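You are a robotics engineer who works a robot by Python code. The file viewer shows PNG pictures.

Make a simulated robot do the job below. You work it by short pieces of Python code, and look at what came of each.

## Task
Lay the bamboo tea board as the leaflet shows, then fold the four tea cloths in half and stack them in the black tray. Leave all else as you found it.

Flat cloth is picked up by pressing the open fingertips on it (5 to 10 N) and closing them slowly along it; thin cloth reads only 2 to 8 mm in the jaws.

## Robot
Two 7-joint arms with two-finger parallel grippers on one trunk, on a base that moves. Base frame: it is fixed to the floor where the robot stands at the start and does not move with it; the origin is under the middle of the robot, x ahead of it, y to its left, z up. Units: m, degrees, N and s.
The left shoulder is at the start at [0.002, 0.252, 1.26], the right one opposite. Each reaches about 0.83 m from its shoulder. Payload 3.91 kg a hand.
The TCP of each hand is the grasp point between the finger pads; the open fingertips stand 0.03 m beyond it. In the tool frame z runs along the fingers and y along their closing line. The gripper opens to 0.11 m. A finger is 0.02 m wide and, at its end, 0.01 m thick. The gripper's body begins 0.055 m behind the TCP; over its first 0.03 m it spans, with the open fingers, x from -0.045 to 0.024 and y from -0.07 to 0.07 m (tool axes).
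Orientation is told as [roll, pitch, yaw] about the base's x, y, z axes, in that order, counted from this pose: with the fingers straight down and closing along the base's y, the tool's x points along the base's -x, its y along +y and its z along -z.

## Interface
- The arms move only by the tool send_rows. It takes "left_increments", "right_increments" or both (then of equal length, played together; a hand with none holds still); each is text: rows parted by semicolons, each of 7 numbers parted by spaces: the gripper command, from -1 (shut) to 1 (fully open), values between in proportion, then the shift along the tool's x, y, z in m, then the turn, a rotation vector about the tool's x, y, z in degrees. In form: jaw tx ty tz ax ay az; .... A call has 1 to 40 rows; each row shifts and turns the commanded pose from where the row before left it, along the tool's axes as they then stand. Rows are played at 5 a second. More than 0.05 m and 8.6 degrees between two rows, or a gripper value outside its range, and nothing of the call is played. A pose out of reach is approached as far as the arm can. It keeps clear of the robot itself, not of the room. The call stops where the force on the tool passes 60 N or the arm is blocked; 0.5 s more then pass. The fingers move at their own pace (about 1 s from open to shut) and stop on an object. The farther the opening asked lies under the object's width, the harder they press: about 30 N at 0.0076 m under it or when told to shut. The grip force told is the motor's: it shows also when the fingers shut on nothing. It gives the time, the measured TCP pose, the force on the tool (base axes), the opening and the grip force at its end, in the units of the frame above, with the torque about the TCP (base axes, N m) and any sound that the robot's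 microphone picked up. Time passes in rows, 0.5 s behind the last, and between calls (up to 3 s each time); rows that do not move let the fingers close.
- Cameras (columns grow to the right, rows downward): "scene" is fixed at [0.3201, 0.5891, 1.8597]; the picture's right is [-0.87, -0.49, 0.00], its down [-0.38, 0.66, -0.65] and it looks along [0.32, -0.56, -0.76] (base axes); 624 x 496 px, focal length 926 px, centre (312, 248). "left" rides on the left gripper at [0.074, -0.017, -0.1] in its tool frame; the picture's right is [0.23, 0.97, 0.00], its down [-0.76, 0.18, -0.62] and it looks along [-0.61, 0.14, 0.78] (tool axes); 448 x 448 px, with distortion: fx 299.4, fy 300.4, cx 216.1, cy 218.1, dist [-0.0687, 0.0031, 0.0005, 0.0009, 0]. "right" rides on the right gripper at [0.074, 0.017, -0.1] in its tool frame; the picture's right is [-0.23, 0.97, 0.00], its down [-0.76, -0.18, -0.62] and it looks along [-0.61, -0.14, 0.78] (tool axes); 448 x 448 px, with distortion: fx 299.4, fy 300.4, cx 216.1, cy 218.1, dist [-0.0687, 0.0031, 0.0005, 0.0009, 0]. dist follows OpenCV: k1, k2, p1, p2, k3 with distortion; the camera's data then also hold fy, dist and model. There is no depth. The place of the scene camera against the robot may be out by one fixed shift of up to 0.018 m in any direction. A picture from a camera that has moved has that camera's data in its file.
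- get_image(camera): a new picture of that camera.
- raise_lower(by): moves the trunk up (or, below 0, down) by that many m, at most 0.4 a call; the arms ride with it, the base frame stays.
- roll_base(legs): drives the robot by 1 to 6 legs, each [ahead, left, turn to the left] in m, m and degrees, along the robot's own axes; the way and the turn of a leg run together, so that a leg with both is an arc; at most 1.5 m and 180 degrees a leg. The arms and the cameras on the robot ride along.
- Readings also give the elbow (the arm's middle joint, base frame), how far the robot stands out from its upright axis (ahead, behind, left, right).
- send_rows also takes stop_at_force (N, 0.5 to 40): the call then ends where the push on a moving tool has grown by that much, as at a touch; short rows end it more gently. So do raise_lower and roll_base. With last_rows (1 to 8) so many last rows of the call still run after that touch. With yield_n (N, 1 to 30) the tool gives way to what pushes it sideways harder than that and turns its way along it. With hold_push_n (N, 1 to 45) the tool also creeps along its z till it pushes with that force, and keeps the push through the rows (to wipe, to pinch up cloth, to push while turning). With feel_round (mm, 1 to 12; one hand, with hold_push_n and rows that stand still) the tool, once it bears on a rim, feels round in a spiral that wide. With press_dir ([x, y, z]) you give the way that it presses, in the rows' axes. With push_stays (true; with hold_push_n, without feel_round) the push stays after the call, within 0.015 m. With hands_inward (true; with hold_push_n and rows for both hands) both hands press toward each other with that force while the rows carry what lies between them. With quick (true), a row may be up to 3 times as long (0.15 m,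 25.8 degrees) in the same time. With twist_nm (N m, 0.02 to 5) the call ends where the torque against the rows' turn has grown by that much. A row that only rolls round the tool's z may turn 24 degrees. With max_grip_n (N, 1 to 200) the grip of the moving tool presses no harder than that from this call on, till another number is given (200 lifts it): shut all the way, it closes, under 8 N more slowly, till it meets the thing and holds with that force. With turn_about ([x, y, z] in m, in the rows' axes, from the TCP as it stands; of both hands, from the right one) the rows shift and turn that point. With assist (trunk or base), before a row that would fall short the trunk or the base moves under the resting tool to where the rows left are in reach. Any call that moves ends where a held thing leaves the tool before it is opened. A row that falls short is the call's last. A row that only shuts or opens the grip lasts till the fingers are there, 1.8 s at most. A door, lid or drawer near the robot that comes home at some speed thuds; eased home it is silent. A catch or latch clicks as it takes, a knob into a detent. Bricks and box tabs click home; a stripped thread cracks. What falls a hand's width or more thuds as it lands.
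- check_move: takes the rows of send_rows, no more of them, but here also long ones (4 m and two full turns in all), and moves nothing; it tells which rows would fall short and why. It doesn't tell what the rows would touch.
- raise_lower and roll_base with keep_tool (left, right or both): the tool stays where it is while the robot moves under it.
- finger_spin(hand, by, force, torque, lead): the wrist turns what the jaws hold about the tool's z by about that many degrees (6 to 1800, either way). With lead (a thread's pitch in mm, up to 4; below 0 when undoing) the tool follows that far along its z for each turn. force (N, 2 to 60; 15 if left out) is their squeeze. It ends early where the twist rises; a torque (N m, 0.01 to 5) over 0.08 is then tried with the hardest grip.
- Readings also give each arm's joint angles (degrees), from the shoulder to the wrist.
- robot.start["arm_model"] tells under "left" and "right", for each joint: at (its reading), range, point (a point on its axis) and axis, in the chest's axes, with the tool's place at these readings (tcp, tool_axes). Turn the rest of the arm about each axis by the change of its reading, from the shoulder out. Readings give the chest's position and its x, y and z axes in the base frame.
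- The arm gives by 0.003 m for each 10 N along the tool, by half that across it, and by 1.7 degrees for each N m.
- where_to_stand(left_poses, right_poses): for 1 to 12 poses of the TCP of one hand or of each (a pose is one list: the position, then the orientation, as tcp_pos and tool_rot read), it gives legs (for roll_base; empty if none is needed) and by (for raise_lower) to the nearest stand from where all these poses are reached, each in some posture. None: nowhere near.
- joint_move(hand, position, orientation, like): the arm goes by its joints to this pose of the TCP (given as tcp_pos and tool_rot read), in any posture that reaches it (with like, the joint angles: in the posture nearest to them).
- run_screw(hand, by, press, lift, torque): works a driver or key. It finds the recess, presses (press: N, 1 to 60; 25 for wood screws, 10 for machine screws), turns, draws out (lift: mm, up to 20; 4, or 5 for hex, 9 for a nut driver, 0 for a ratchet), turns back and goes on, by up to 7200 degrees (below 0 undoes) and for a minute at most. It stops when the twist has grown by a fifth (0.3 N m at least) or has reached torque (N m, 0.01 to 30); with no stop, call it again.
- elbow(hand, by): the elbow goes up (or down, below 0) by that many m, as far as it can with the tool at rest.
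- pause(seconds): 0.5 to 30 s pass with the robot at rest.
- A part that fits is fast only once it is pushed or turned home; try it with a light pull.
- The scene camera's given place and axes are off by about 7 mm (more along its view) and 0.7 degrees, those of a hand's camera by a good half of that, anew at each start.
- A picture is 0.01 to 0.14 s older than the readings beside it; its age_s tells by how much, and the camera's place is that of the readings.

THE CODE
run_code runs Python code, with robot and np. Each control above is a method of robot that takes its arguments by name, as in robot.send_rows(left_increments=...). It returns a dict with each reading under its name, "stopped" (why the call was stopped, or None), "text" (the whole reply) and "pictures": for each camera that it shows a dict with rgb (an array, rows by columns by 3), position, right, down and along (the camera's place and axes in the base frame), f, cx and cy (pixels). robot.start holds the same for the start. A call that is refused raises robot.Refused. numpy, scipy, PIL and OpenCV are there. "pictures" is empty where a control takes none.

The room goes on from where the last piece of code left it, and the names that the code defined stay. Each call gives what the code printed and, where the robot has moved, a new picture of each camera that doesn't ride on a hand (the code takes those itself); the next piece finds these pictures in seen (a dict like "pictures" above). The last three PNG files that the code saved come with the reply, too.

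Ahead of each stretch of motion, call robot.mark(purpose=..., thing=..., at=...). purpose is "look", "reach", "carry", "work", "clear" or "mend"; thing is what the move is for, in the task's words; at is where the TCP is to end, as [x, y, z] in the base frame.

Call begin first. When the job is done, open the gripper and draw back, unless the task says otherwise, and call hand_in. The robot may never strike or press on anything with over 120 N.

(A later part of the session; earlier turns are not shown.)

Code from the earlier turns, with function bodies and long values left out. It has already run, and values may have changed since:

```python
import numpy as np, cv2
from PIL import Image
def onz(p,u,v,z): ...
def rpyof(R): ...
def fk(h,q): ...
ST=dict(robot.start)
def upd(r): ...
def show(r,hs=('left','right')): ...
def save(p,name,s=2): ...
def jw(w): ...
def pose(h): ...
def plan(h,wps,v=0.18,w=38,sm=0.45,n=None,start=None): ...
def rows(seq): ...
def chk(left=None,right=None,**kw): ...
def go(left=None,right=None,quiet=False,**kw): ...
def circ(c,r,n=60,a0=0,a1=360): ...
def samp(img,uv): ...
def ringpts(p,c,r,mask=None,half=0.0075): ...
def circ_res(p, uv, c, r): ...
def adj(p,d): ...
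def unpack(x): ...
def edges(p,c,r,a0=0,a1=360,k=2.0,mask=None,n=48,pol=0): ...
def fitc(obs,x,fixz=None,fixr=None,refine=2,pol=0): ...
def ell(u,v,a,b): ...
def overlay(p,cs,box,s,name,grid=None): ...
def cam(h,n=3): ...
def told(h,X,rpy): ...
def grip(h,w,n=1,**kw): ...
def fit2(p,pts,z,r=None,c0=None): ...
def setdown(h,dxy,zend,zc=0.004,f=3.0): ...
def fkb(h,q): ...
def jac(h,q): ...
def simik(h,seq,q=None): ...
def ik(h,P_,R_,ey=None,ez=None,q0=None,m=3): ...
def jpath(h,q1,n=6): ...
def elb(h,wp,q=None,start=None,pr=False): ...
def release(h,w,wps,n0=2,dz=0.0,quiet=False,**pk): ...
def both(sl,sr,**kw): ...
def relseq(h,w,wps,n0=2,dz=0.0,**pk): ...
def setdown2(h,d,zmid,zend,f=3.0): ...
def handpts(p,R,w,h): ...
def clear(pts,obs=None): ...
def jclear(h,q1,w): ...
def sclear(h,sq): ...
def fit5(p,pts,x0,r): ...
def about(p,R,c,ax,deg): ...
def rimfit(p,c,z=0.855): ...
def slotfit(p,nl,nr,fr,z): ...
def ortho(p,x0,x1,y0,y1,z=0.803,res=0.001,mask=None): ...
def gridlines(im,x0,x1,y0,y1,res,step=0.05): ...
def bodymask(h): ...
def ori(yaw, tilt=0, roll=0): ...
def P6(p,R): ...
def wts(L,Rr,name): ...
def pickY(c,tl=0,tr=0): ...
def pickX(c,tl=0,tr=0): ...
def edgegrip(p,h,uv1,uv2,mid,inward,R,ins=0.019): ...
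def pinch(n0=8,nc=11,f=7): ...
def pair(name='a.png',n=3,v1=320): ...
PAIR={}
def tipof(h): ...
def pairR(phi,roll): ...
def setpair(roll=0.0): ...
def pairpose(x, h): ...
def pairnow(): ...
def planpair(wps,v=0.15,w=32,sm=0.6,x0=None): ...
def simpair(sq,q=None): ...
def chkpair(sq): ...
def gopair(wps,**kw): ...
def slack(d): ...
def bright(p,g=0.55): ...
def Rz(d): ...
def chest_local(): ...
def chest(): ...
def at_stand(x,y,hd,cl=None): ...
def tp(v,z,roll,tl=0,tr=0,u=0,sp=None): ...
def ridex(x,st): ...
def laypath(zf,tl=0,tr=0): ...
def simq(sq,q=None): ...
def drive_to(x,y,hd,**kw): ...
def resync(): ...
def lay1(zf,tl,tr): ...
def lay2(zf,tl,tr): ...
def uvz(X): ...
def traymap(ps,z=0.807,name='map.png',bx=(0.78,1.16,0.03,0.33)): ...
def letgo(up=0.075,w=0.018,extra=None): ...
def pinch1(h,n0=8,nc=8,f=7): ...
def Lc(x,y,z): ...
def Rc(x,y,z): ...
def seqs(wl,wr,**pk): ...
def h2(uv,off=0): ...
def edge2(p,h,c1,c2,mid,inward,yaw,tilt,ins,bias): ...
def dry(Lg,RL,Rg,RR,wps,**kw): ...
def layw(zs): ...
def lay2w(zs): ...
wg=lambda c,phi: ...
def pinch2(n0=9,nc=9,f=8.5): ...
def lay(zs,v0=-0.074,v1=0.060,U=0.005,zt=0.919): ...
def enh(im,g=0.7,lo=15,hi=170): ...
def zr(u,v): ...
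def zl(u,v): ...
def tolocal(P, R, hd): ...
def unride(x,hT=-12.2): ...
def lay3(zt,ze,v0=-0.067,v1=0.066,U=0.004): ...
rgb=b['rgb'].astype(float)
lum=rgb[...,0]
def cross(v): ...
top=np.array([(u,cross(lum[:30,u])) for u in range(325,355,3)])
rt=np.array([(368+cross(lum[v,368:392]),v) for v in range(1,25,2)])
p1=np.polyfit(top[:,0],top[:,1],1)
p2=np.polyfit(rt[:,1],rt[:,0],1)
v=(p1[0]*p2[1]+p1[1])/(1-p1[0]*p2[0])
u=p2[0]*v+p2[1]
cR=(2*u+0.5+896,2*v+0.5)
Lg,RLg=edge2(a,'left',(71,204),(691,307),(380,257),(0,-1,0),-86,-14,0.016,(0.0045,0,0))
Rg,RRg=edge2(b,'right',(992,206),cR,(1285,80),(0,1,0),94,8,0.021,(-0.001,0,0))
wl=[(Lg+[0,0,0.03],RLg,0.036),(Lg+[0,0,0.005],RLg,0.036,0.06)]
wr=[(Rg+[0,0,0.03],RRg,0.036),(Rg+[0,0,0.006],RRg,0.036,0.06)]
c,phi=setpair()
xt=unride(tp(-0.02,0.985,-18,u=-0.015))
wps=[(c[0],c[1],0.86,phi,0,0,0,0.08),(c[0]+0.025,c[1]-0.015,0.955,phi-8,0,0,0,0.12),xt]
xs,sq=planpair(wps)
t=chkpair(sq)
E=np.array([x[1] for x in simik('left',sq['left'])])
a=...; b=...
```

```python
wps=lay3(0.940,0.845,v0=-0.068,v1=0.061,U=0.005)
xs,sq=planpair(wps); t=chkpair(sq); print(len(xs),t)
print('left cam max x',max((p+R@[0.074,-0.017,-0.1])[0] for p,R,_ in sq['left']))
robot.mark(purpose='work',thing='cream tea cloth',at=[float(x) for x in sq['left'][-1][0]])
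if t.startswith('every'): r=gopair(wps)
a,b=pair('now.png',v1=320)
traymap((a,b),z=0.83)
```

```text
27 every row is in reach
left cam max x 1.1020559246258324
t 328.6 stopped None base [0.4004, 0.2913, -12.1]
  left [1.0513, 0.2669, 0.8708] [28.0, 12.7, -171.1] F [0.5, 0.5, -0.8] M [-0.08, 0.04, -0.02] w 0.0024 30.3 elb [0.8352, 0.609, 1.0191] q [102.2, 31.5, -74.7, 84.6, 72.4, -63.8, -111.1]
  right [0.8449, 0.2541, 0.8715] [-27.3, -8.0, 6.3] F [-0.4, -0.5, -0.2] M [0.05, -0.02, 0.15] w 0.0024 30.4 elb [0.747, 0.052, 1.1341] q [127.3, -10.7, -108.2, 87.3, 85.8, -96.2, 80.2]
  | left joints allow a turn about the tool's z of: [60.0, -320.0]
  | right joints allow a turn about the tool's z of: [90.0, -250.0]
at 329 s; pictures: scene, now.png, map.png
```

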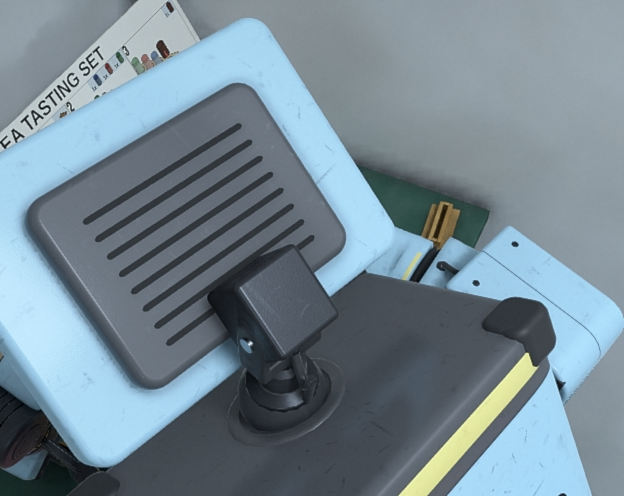

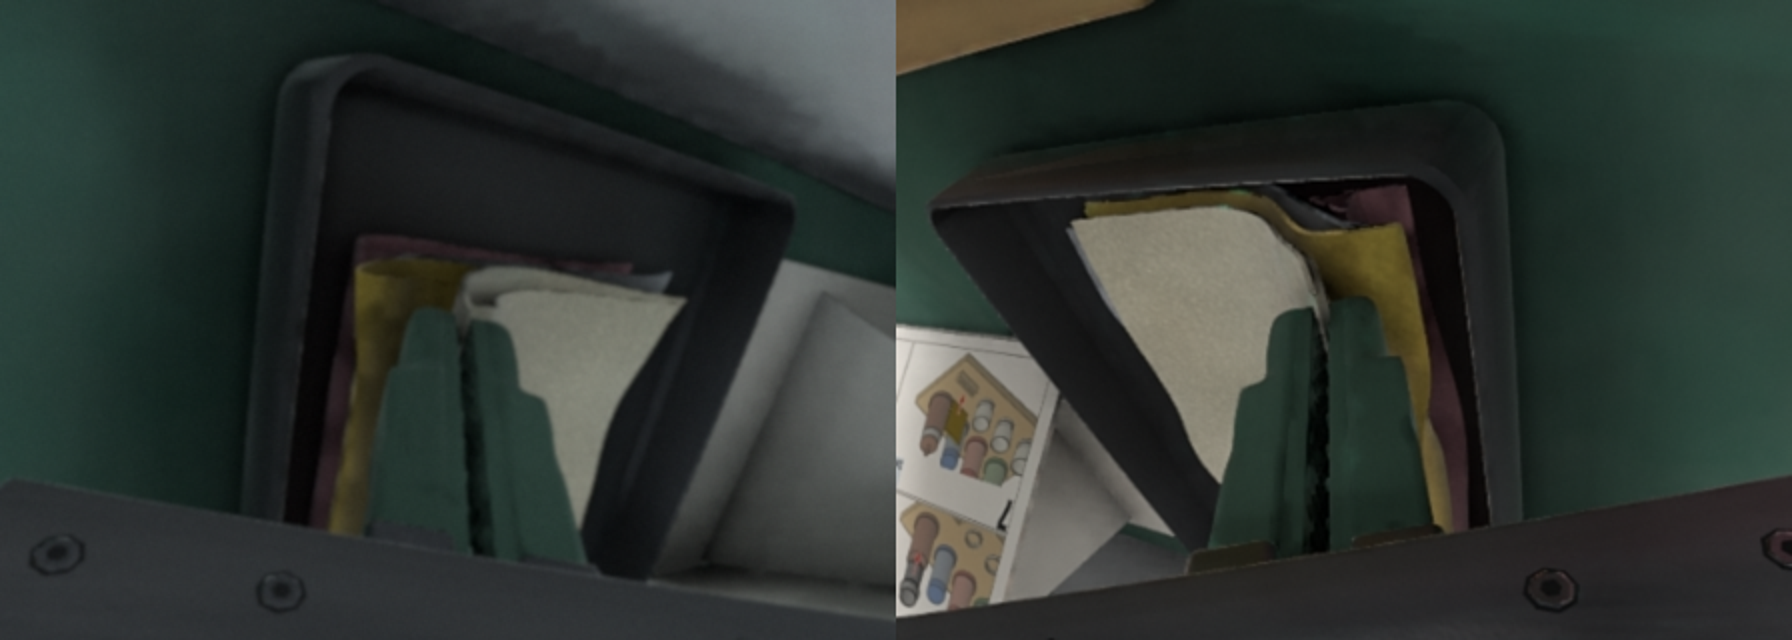

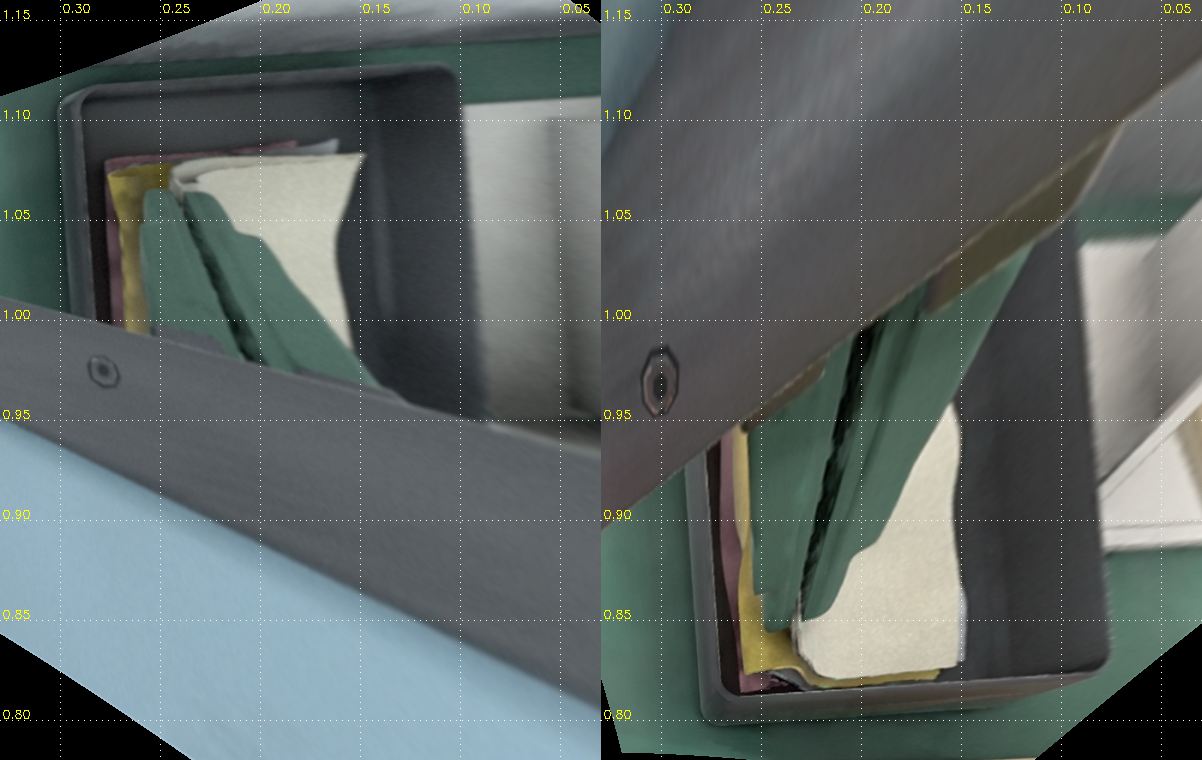

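```python
robot.mark(purpose='clear',thing='cream tea cloth',at=[1.03,0.30,0.95])
r=letgo(up=0.085,w=0.018)
a,b=pair('now.png',n=6,v1=320)
traymap((a,b),z=0.83)
aR,bR=a,b
```

```text
t 332.0 stopped None base [0.4004, 0.2913, -12.1]
  left [1.0284, 0.2975, 0.9478] [28.1, 12.7, -171.1] F [0.4, 0.5, -0.7] M [-0.09, 0.03, -0.05] w 0.0184 0.1 elb [0.831, 0.6442, 1.0509] q [107.7, 38.1, -70.9, 94.8, 77.2, -71.9, -107.6]
  right [0.8305, 0.2853, 0.9501] [-26.9, -7.9, 6.2] F [-0.4, -0.1, 0.0] M [0.0, -0.01, 0.13] w 0.0184 0.0 elb [0.7451, 0.0649, 1.1431] q [128.0, -12.7, -94.3, 85.9, 86.0, -109.6, 79.7]
  | left joints allow a turn about the tool's z of: [60.0, -310.0]
  | right joints allow a turn about the tool's z of: [90.0, -40.0]
at 332 s; pictures: scene, now.png, map.png
```

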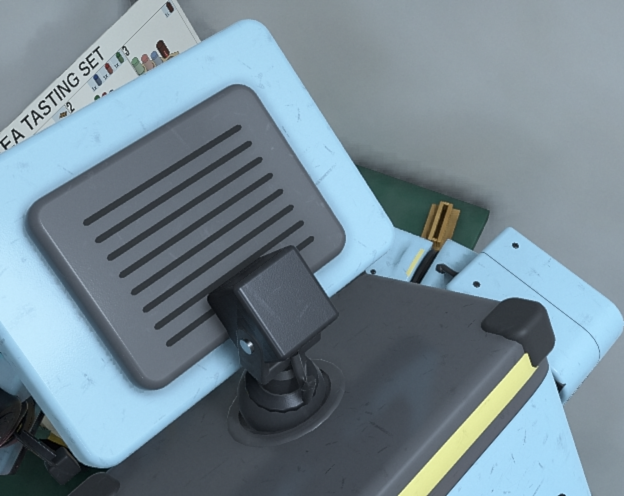

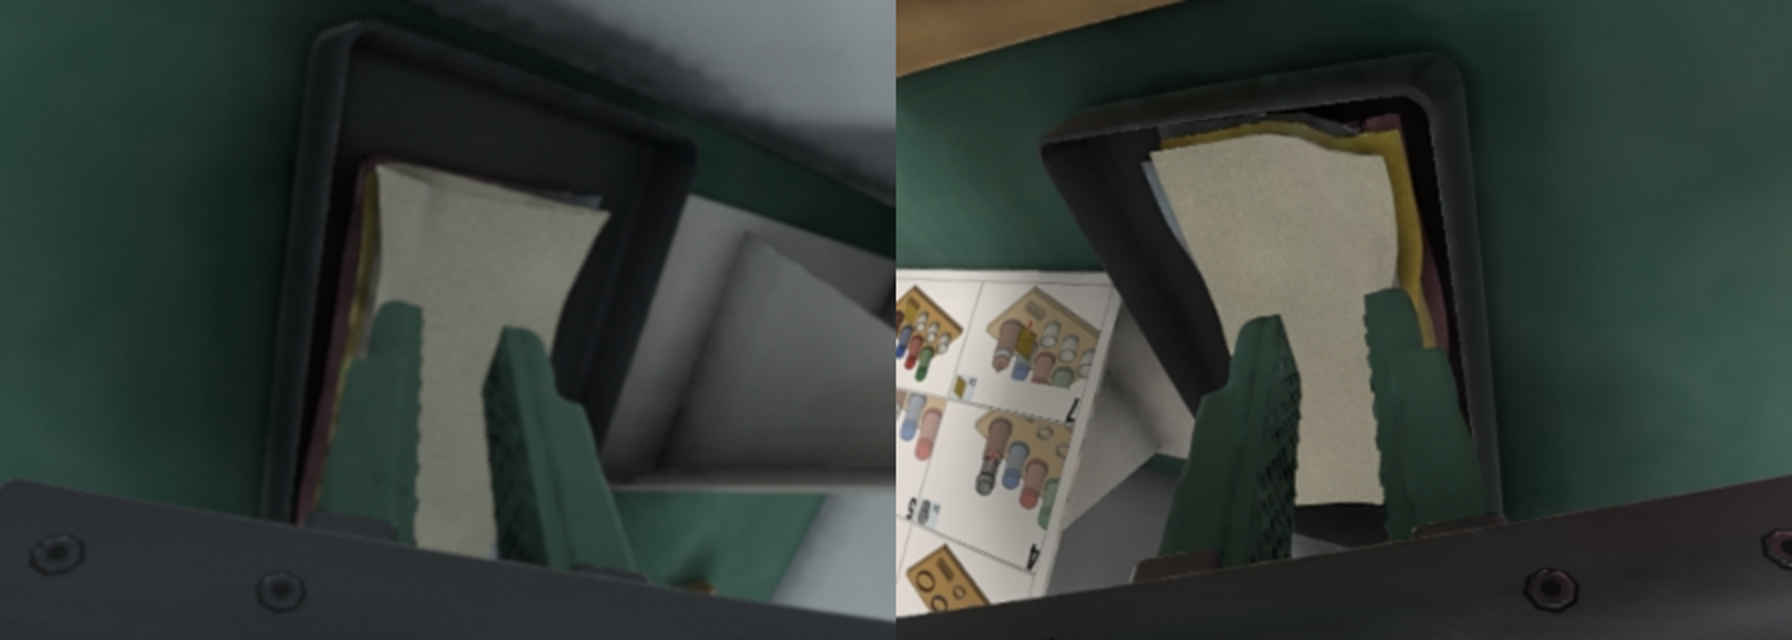

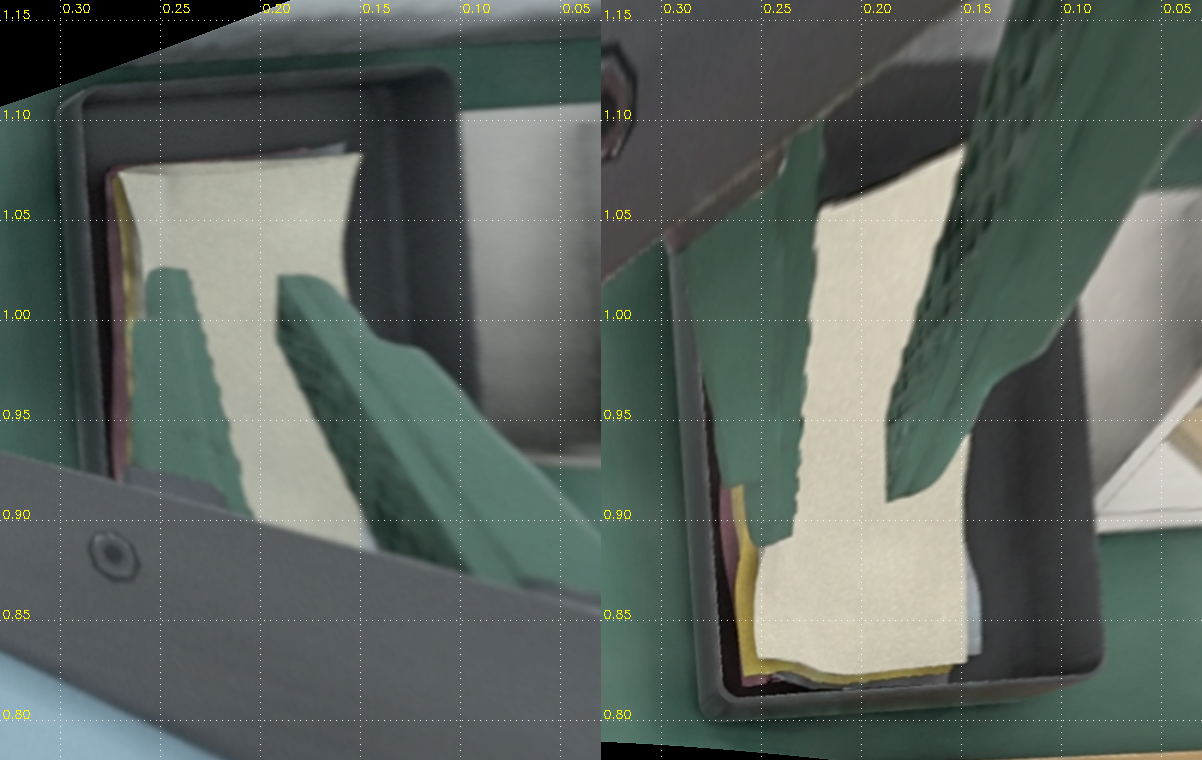

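```python
wl=[([0.95,0.44,1.04],ori(-150,0),0.11)]; wr=[([0.84,0.19,1.04],ori(-12,4),0.11)]
sq=seqs(wl,wr); t=chkpair(sq); print(simq(sq),t)
if t.startswith('every'):
    robot.mark(purpose='clear',thing='tea cloths',at=[0.95,0.44,1.04])
    r=go(left=wl,right=wr)
a,b=pair('now.png',n=6,v1=320)
Image.fromarray(enh(b['rgb'][20:300,60:400],0.75,10,200)).resize((1360,1120),Image.BICUBIC).save('z.png')
traymap((a,b),z=0.83)
```

```text
l z1.051 err0.000 j2 38 j4 95..101 j6 -110/-110 j7 -108 | r z1.143 err0.000 j2 -13 j4 86..99 j6 -110/-103 j7 86 | every row is in reach
t 334.2 stopped None base [0.4004, 0.2913, -12.1]
  left [0.9496, 0.4396, 1.0401] [0.0, 0.3, -149.8] F [0.5, 0.0, -0.2] M [-0.01, 0.07, 0.0] w 0.11 0.1 elb [0.8059, 0.697, 1.1401] q [128.0, 48.4, -78.4, 101.1, 98.7, -106.3, -83.1]
  right [0.8408, 0.1895, 1.04] [0.0, -4.0, -12.0] F [-0.5, -0.1, -0.3] M [0.02, -0.06, 0.0] w 0.11 0.1 elb [0.7131, -0.0912, 1.1882] q [135.1, 15.0, -85.1, 99.2, 102.1, -95.8, 85.0]
  | left joints allow a turn about the tool's z of: [90.0, -260.0]
  | right joints allow a turn about the tool's z of: [90.0, -250.0]
at 334 s; pictures: scene, now.png, z.png, map.png
```

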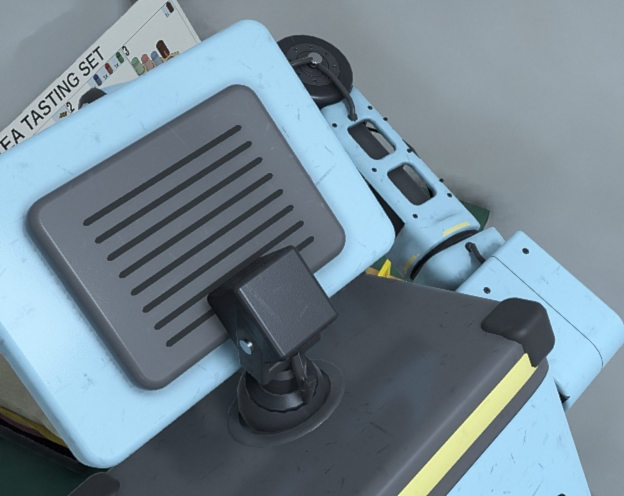

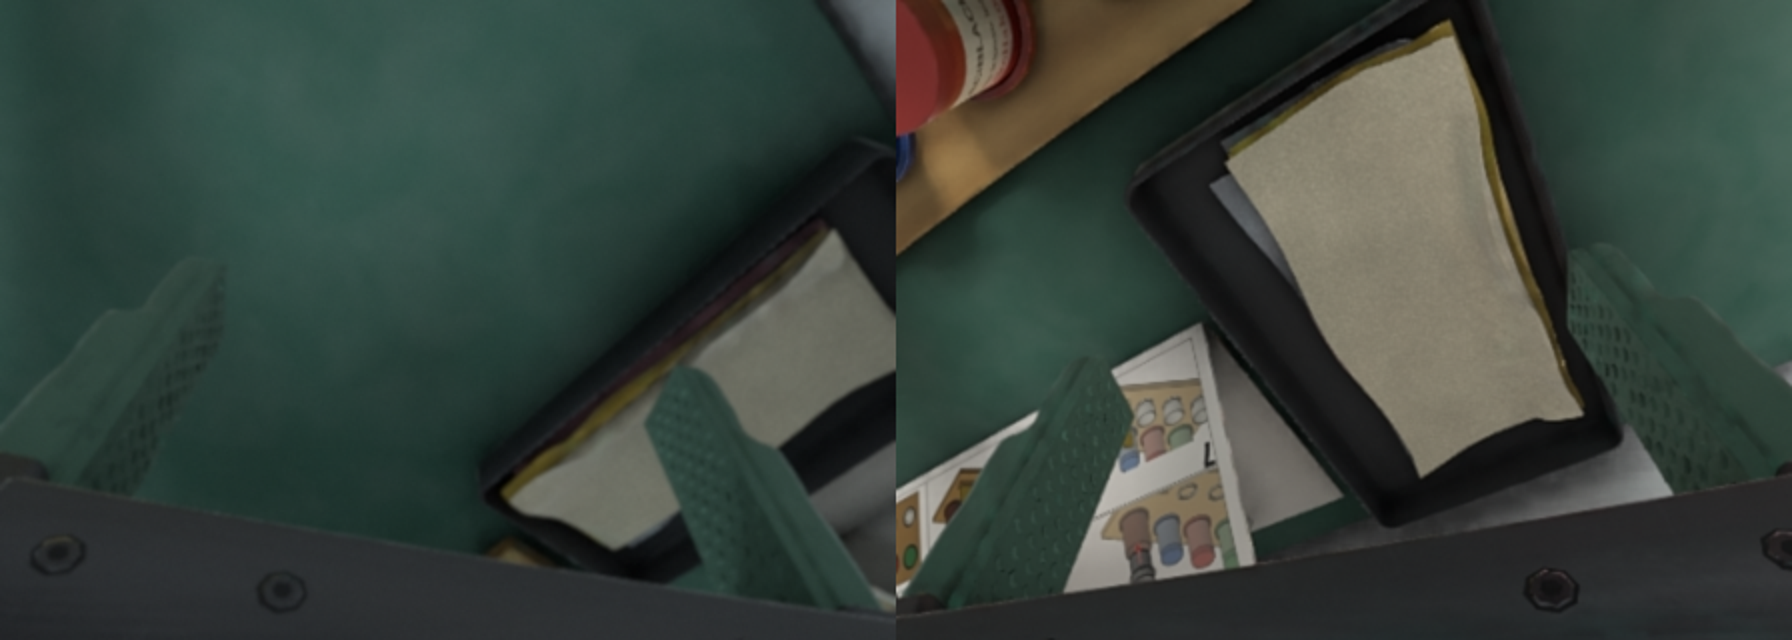

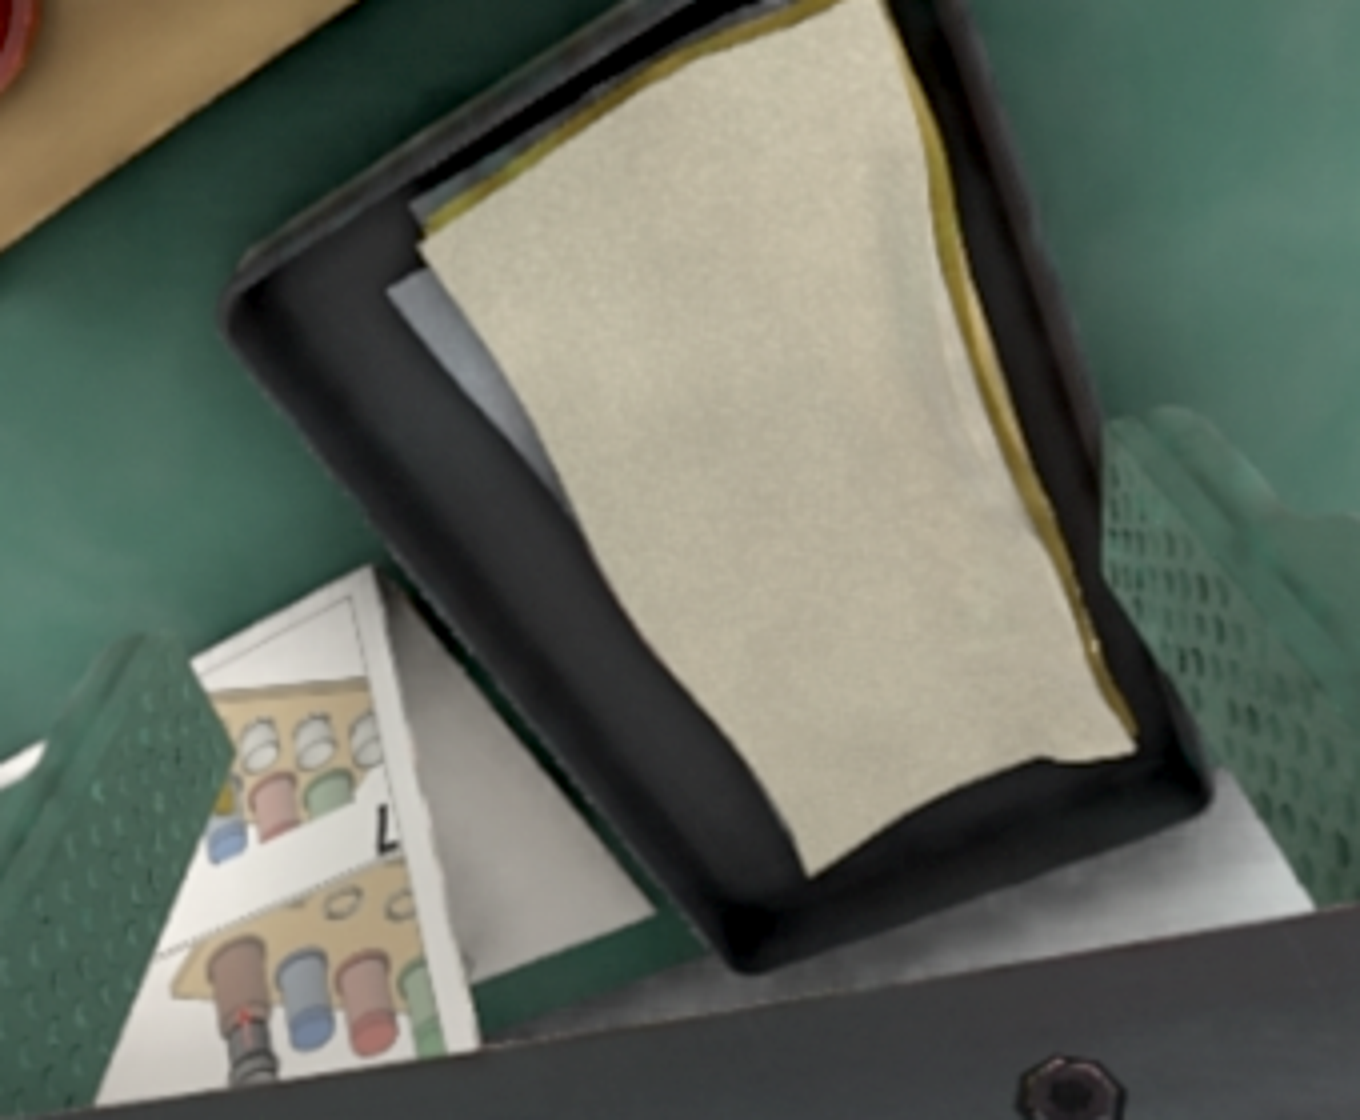

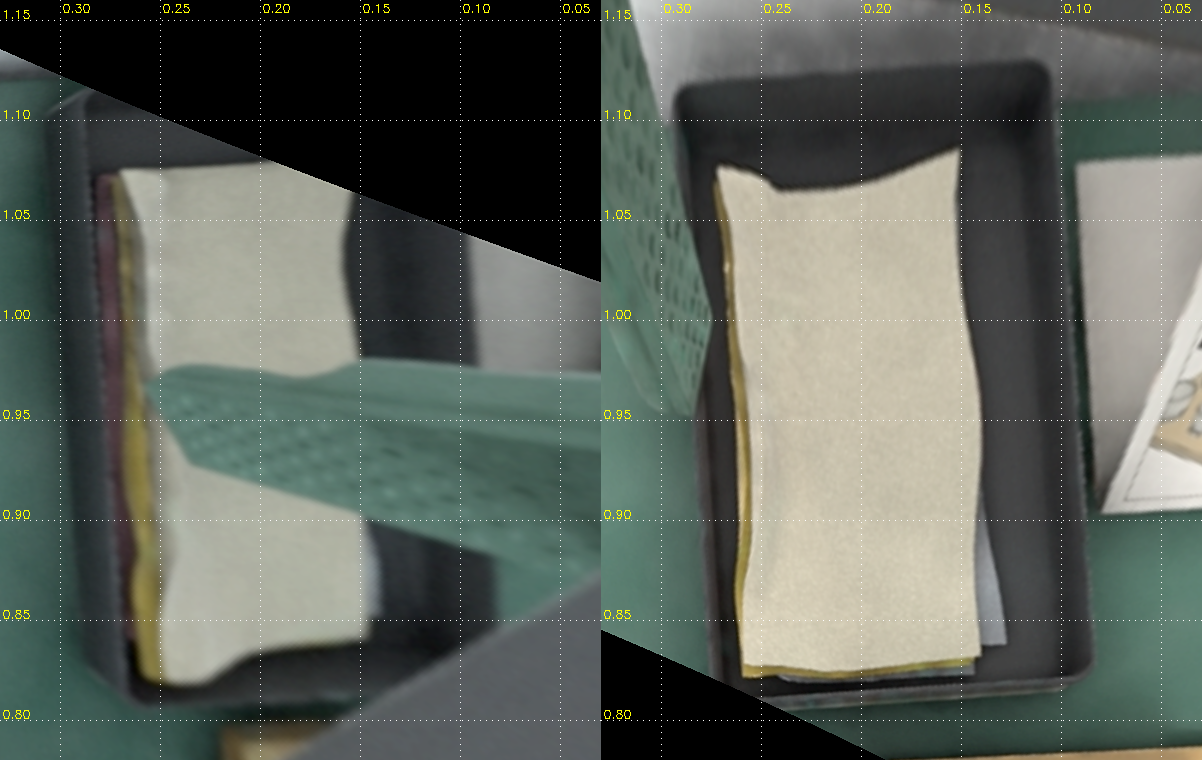

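```python
robot.mark(purpose='clear',thing='tea board and tray',at=[0.52,0.10,1.04])
r=drive_to(0.08,0.20,ST['robot x, y, heading'][2])
a,b=pair('now.png',n=6,v1=320)
Image.fromarray(enh(b['rgb'][:320],0.8,5,210)).resize((1344,960),Image.BICUBIC).save('z.png')
s=robot.get_image(camera='scene'); s=s['pictures']['scene'] if 'pictures' in s else s
Image.fromarray(s['rgb']).resize((1248,992),Image.BICUBIC).save('z2.png')
```

```text
t 336.7 stopped None base [0.0861, 0.2045, -12.9]
  left [0.6385, 0.3456, 1.0396] [-0.1, 0.1, -150.5] F [0.2, 0.0, -0.2] M [0.01, 0.02, -0.01] w 0.11 0.0 elb [0.4978, 0.605, 1.1391] q [127.8, 48.3, -78.4, 100.8, 98.7, -106.3, -83.3]
  right [0.526, 0.0969, 1.0399] [-0.1, -4.0, -12.6] F [-0.4, -0.1, -0.2] M [0.01, -0.05, 0.01] w 0.11 0.1 elb [0.3961, -0.1819, 1.1879] q [135.1, 14.9, -85.2, 99.2, 102.1, -95.8, 85.1]
at 337 s; pictures: scene, now.png, z.png, z2.png
```

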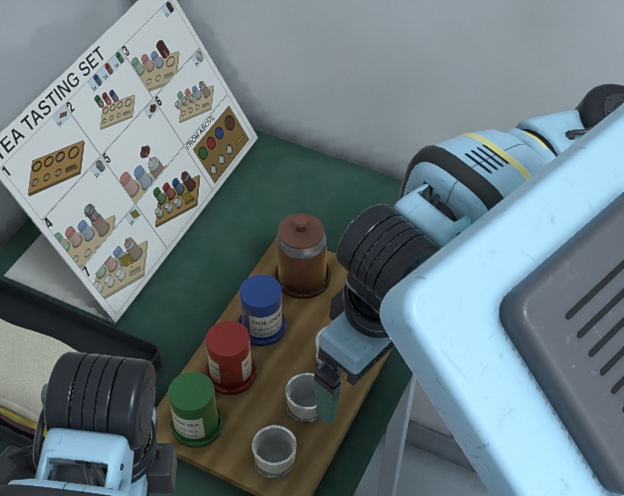

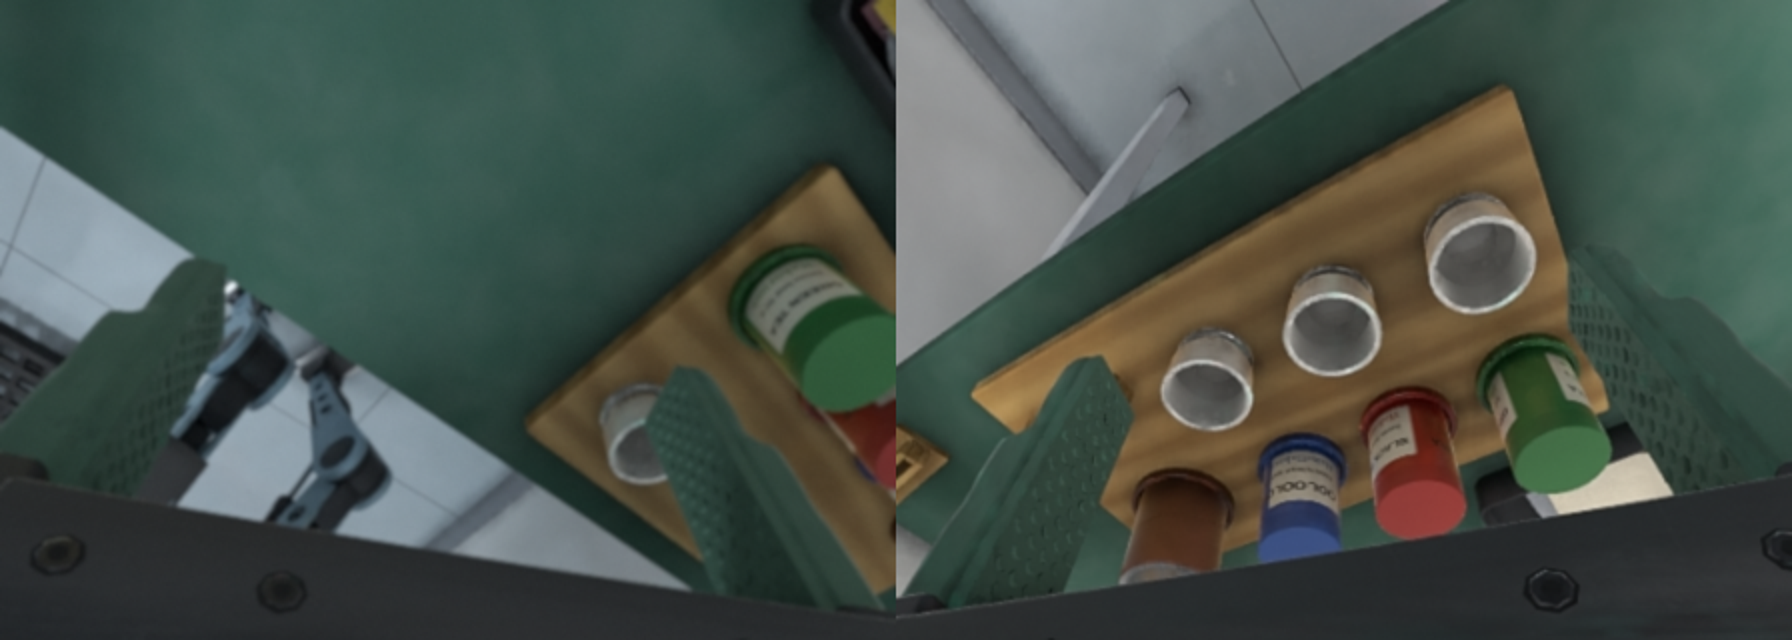

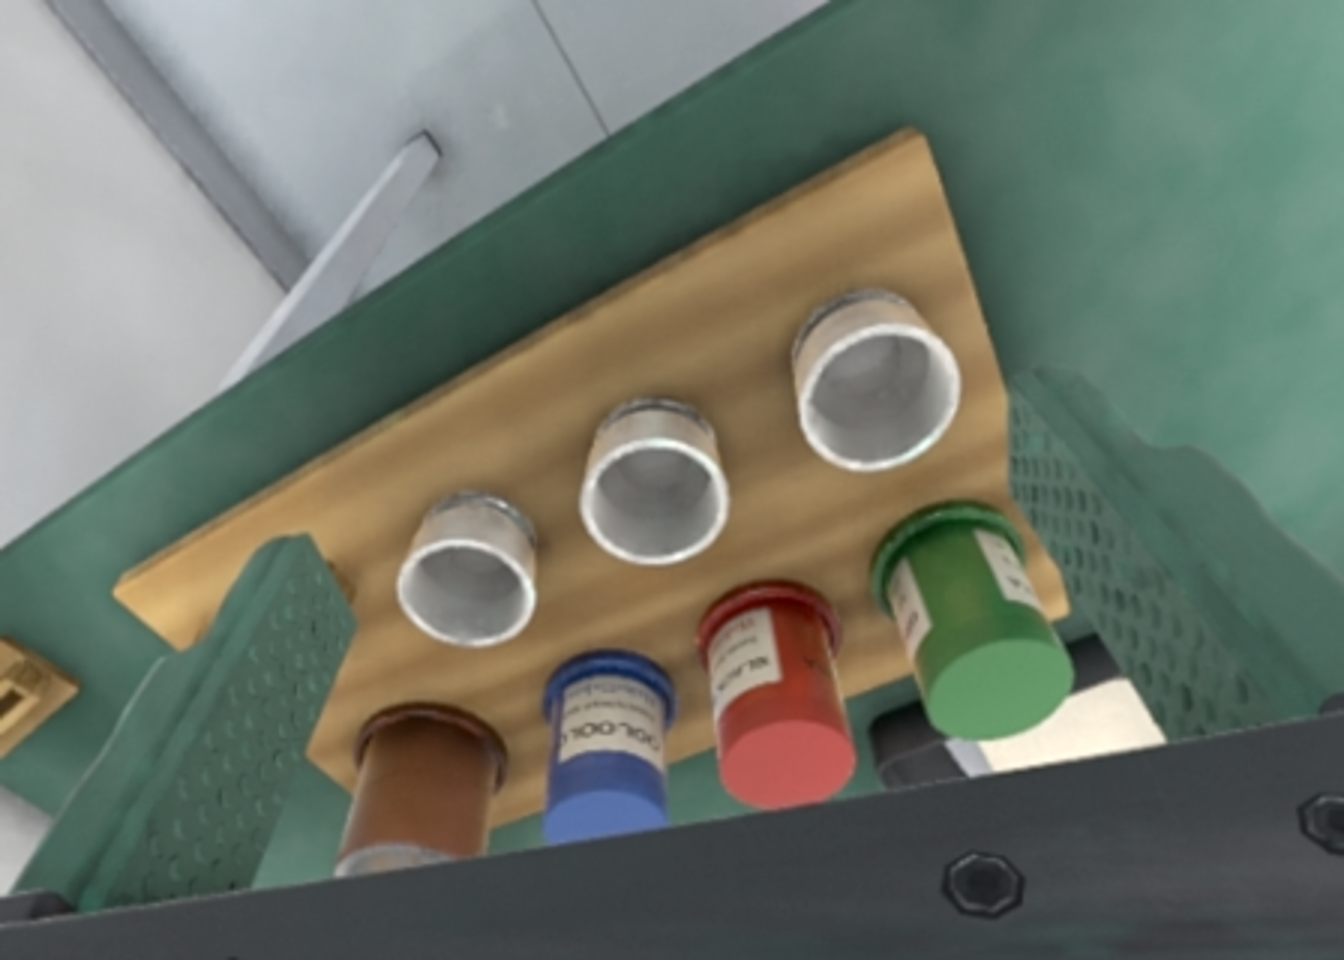

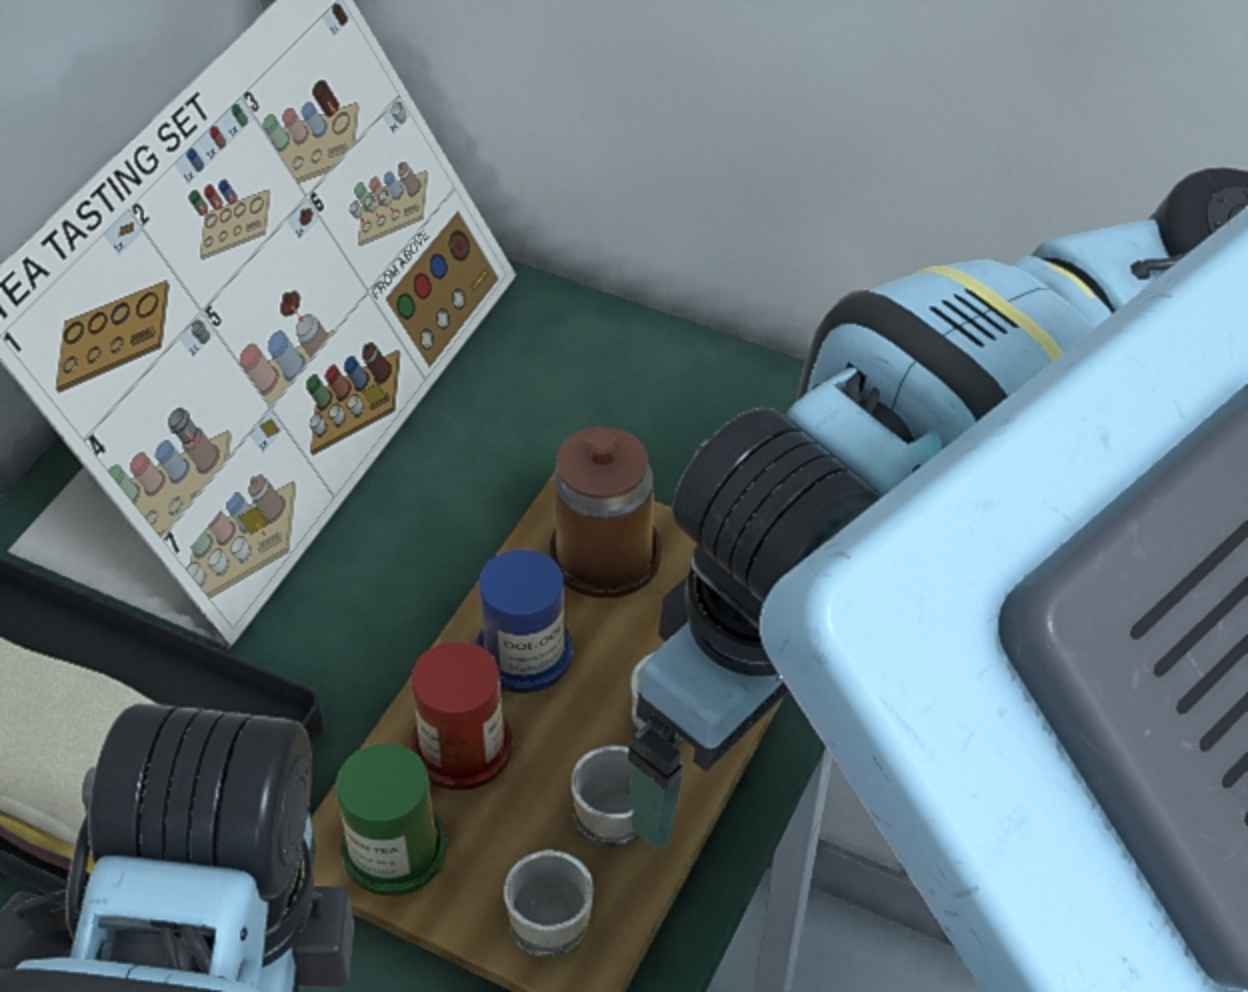

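Request:
hand_in()

```text
Handed in.
```

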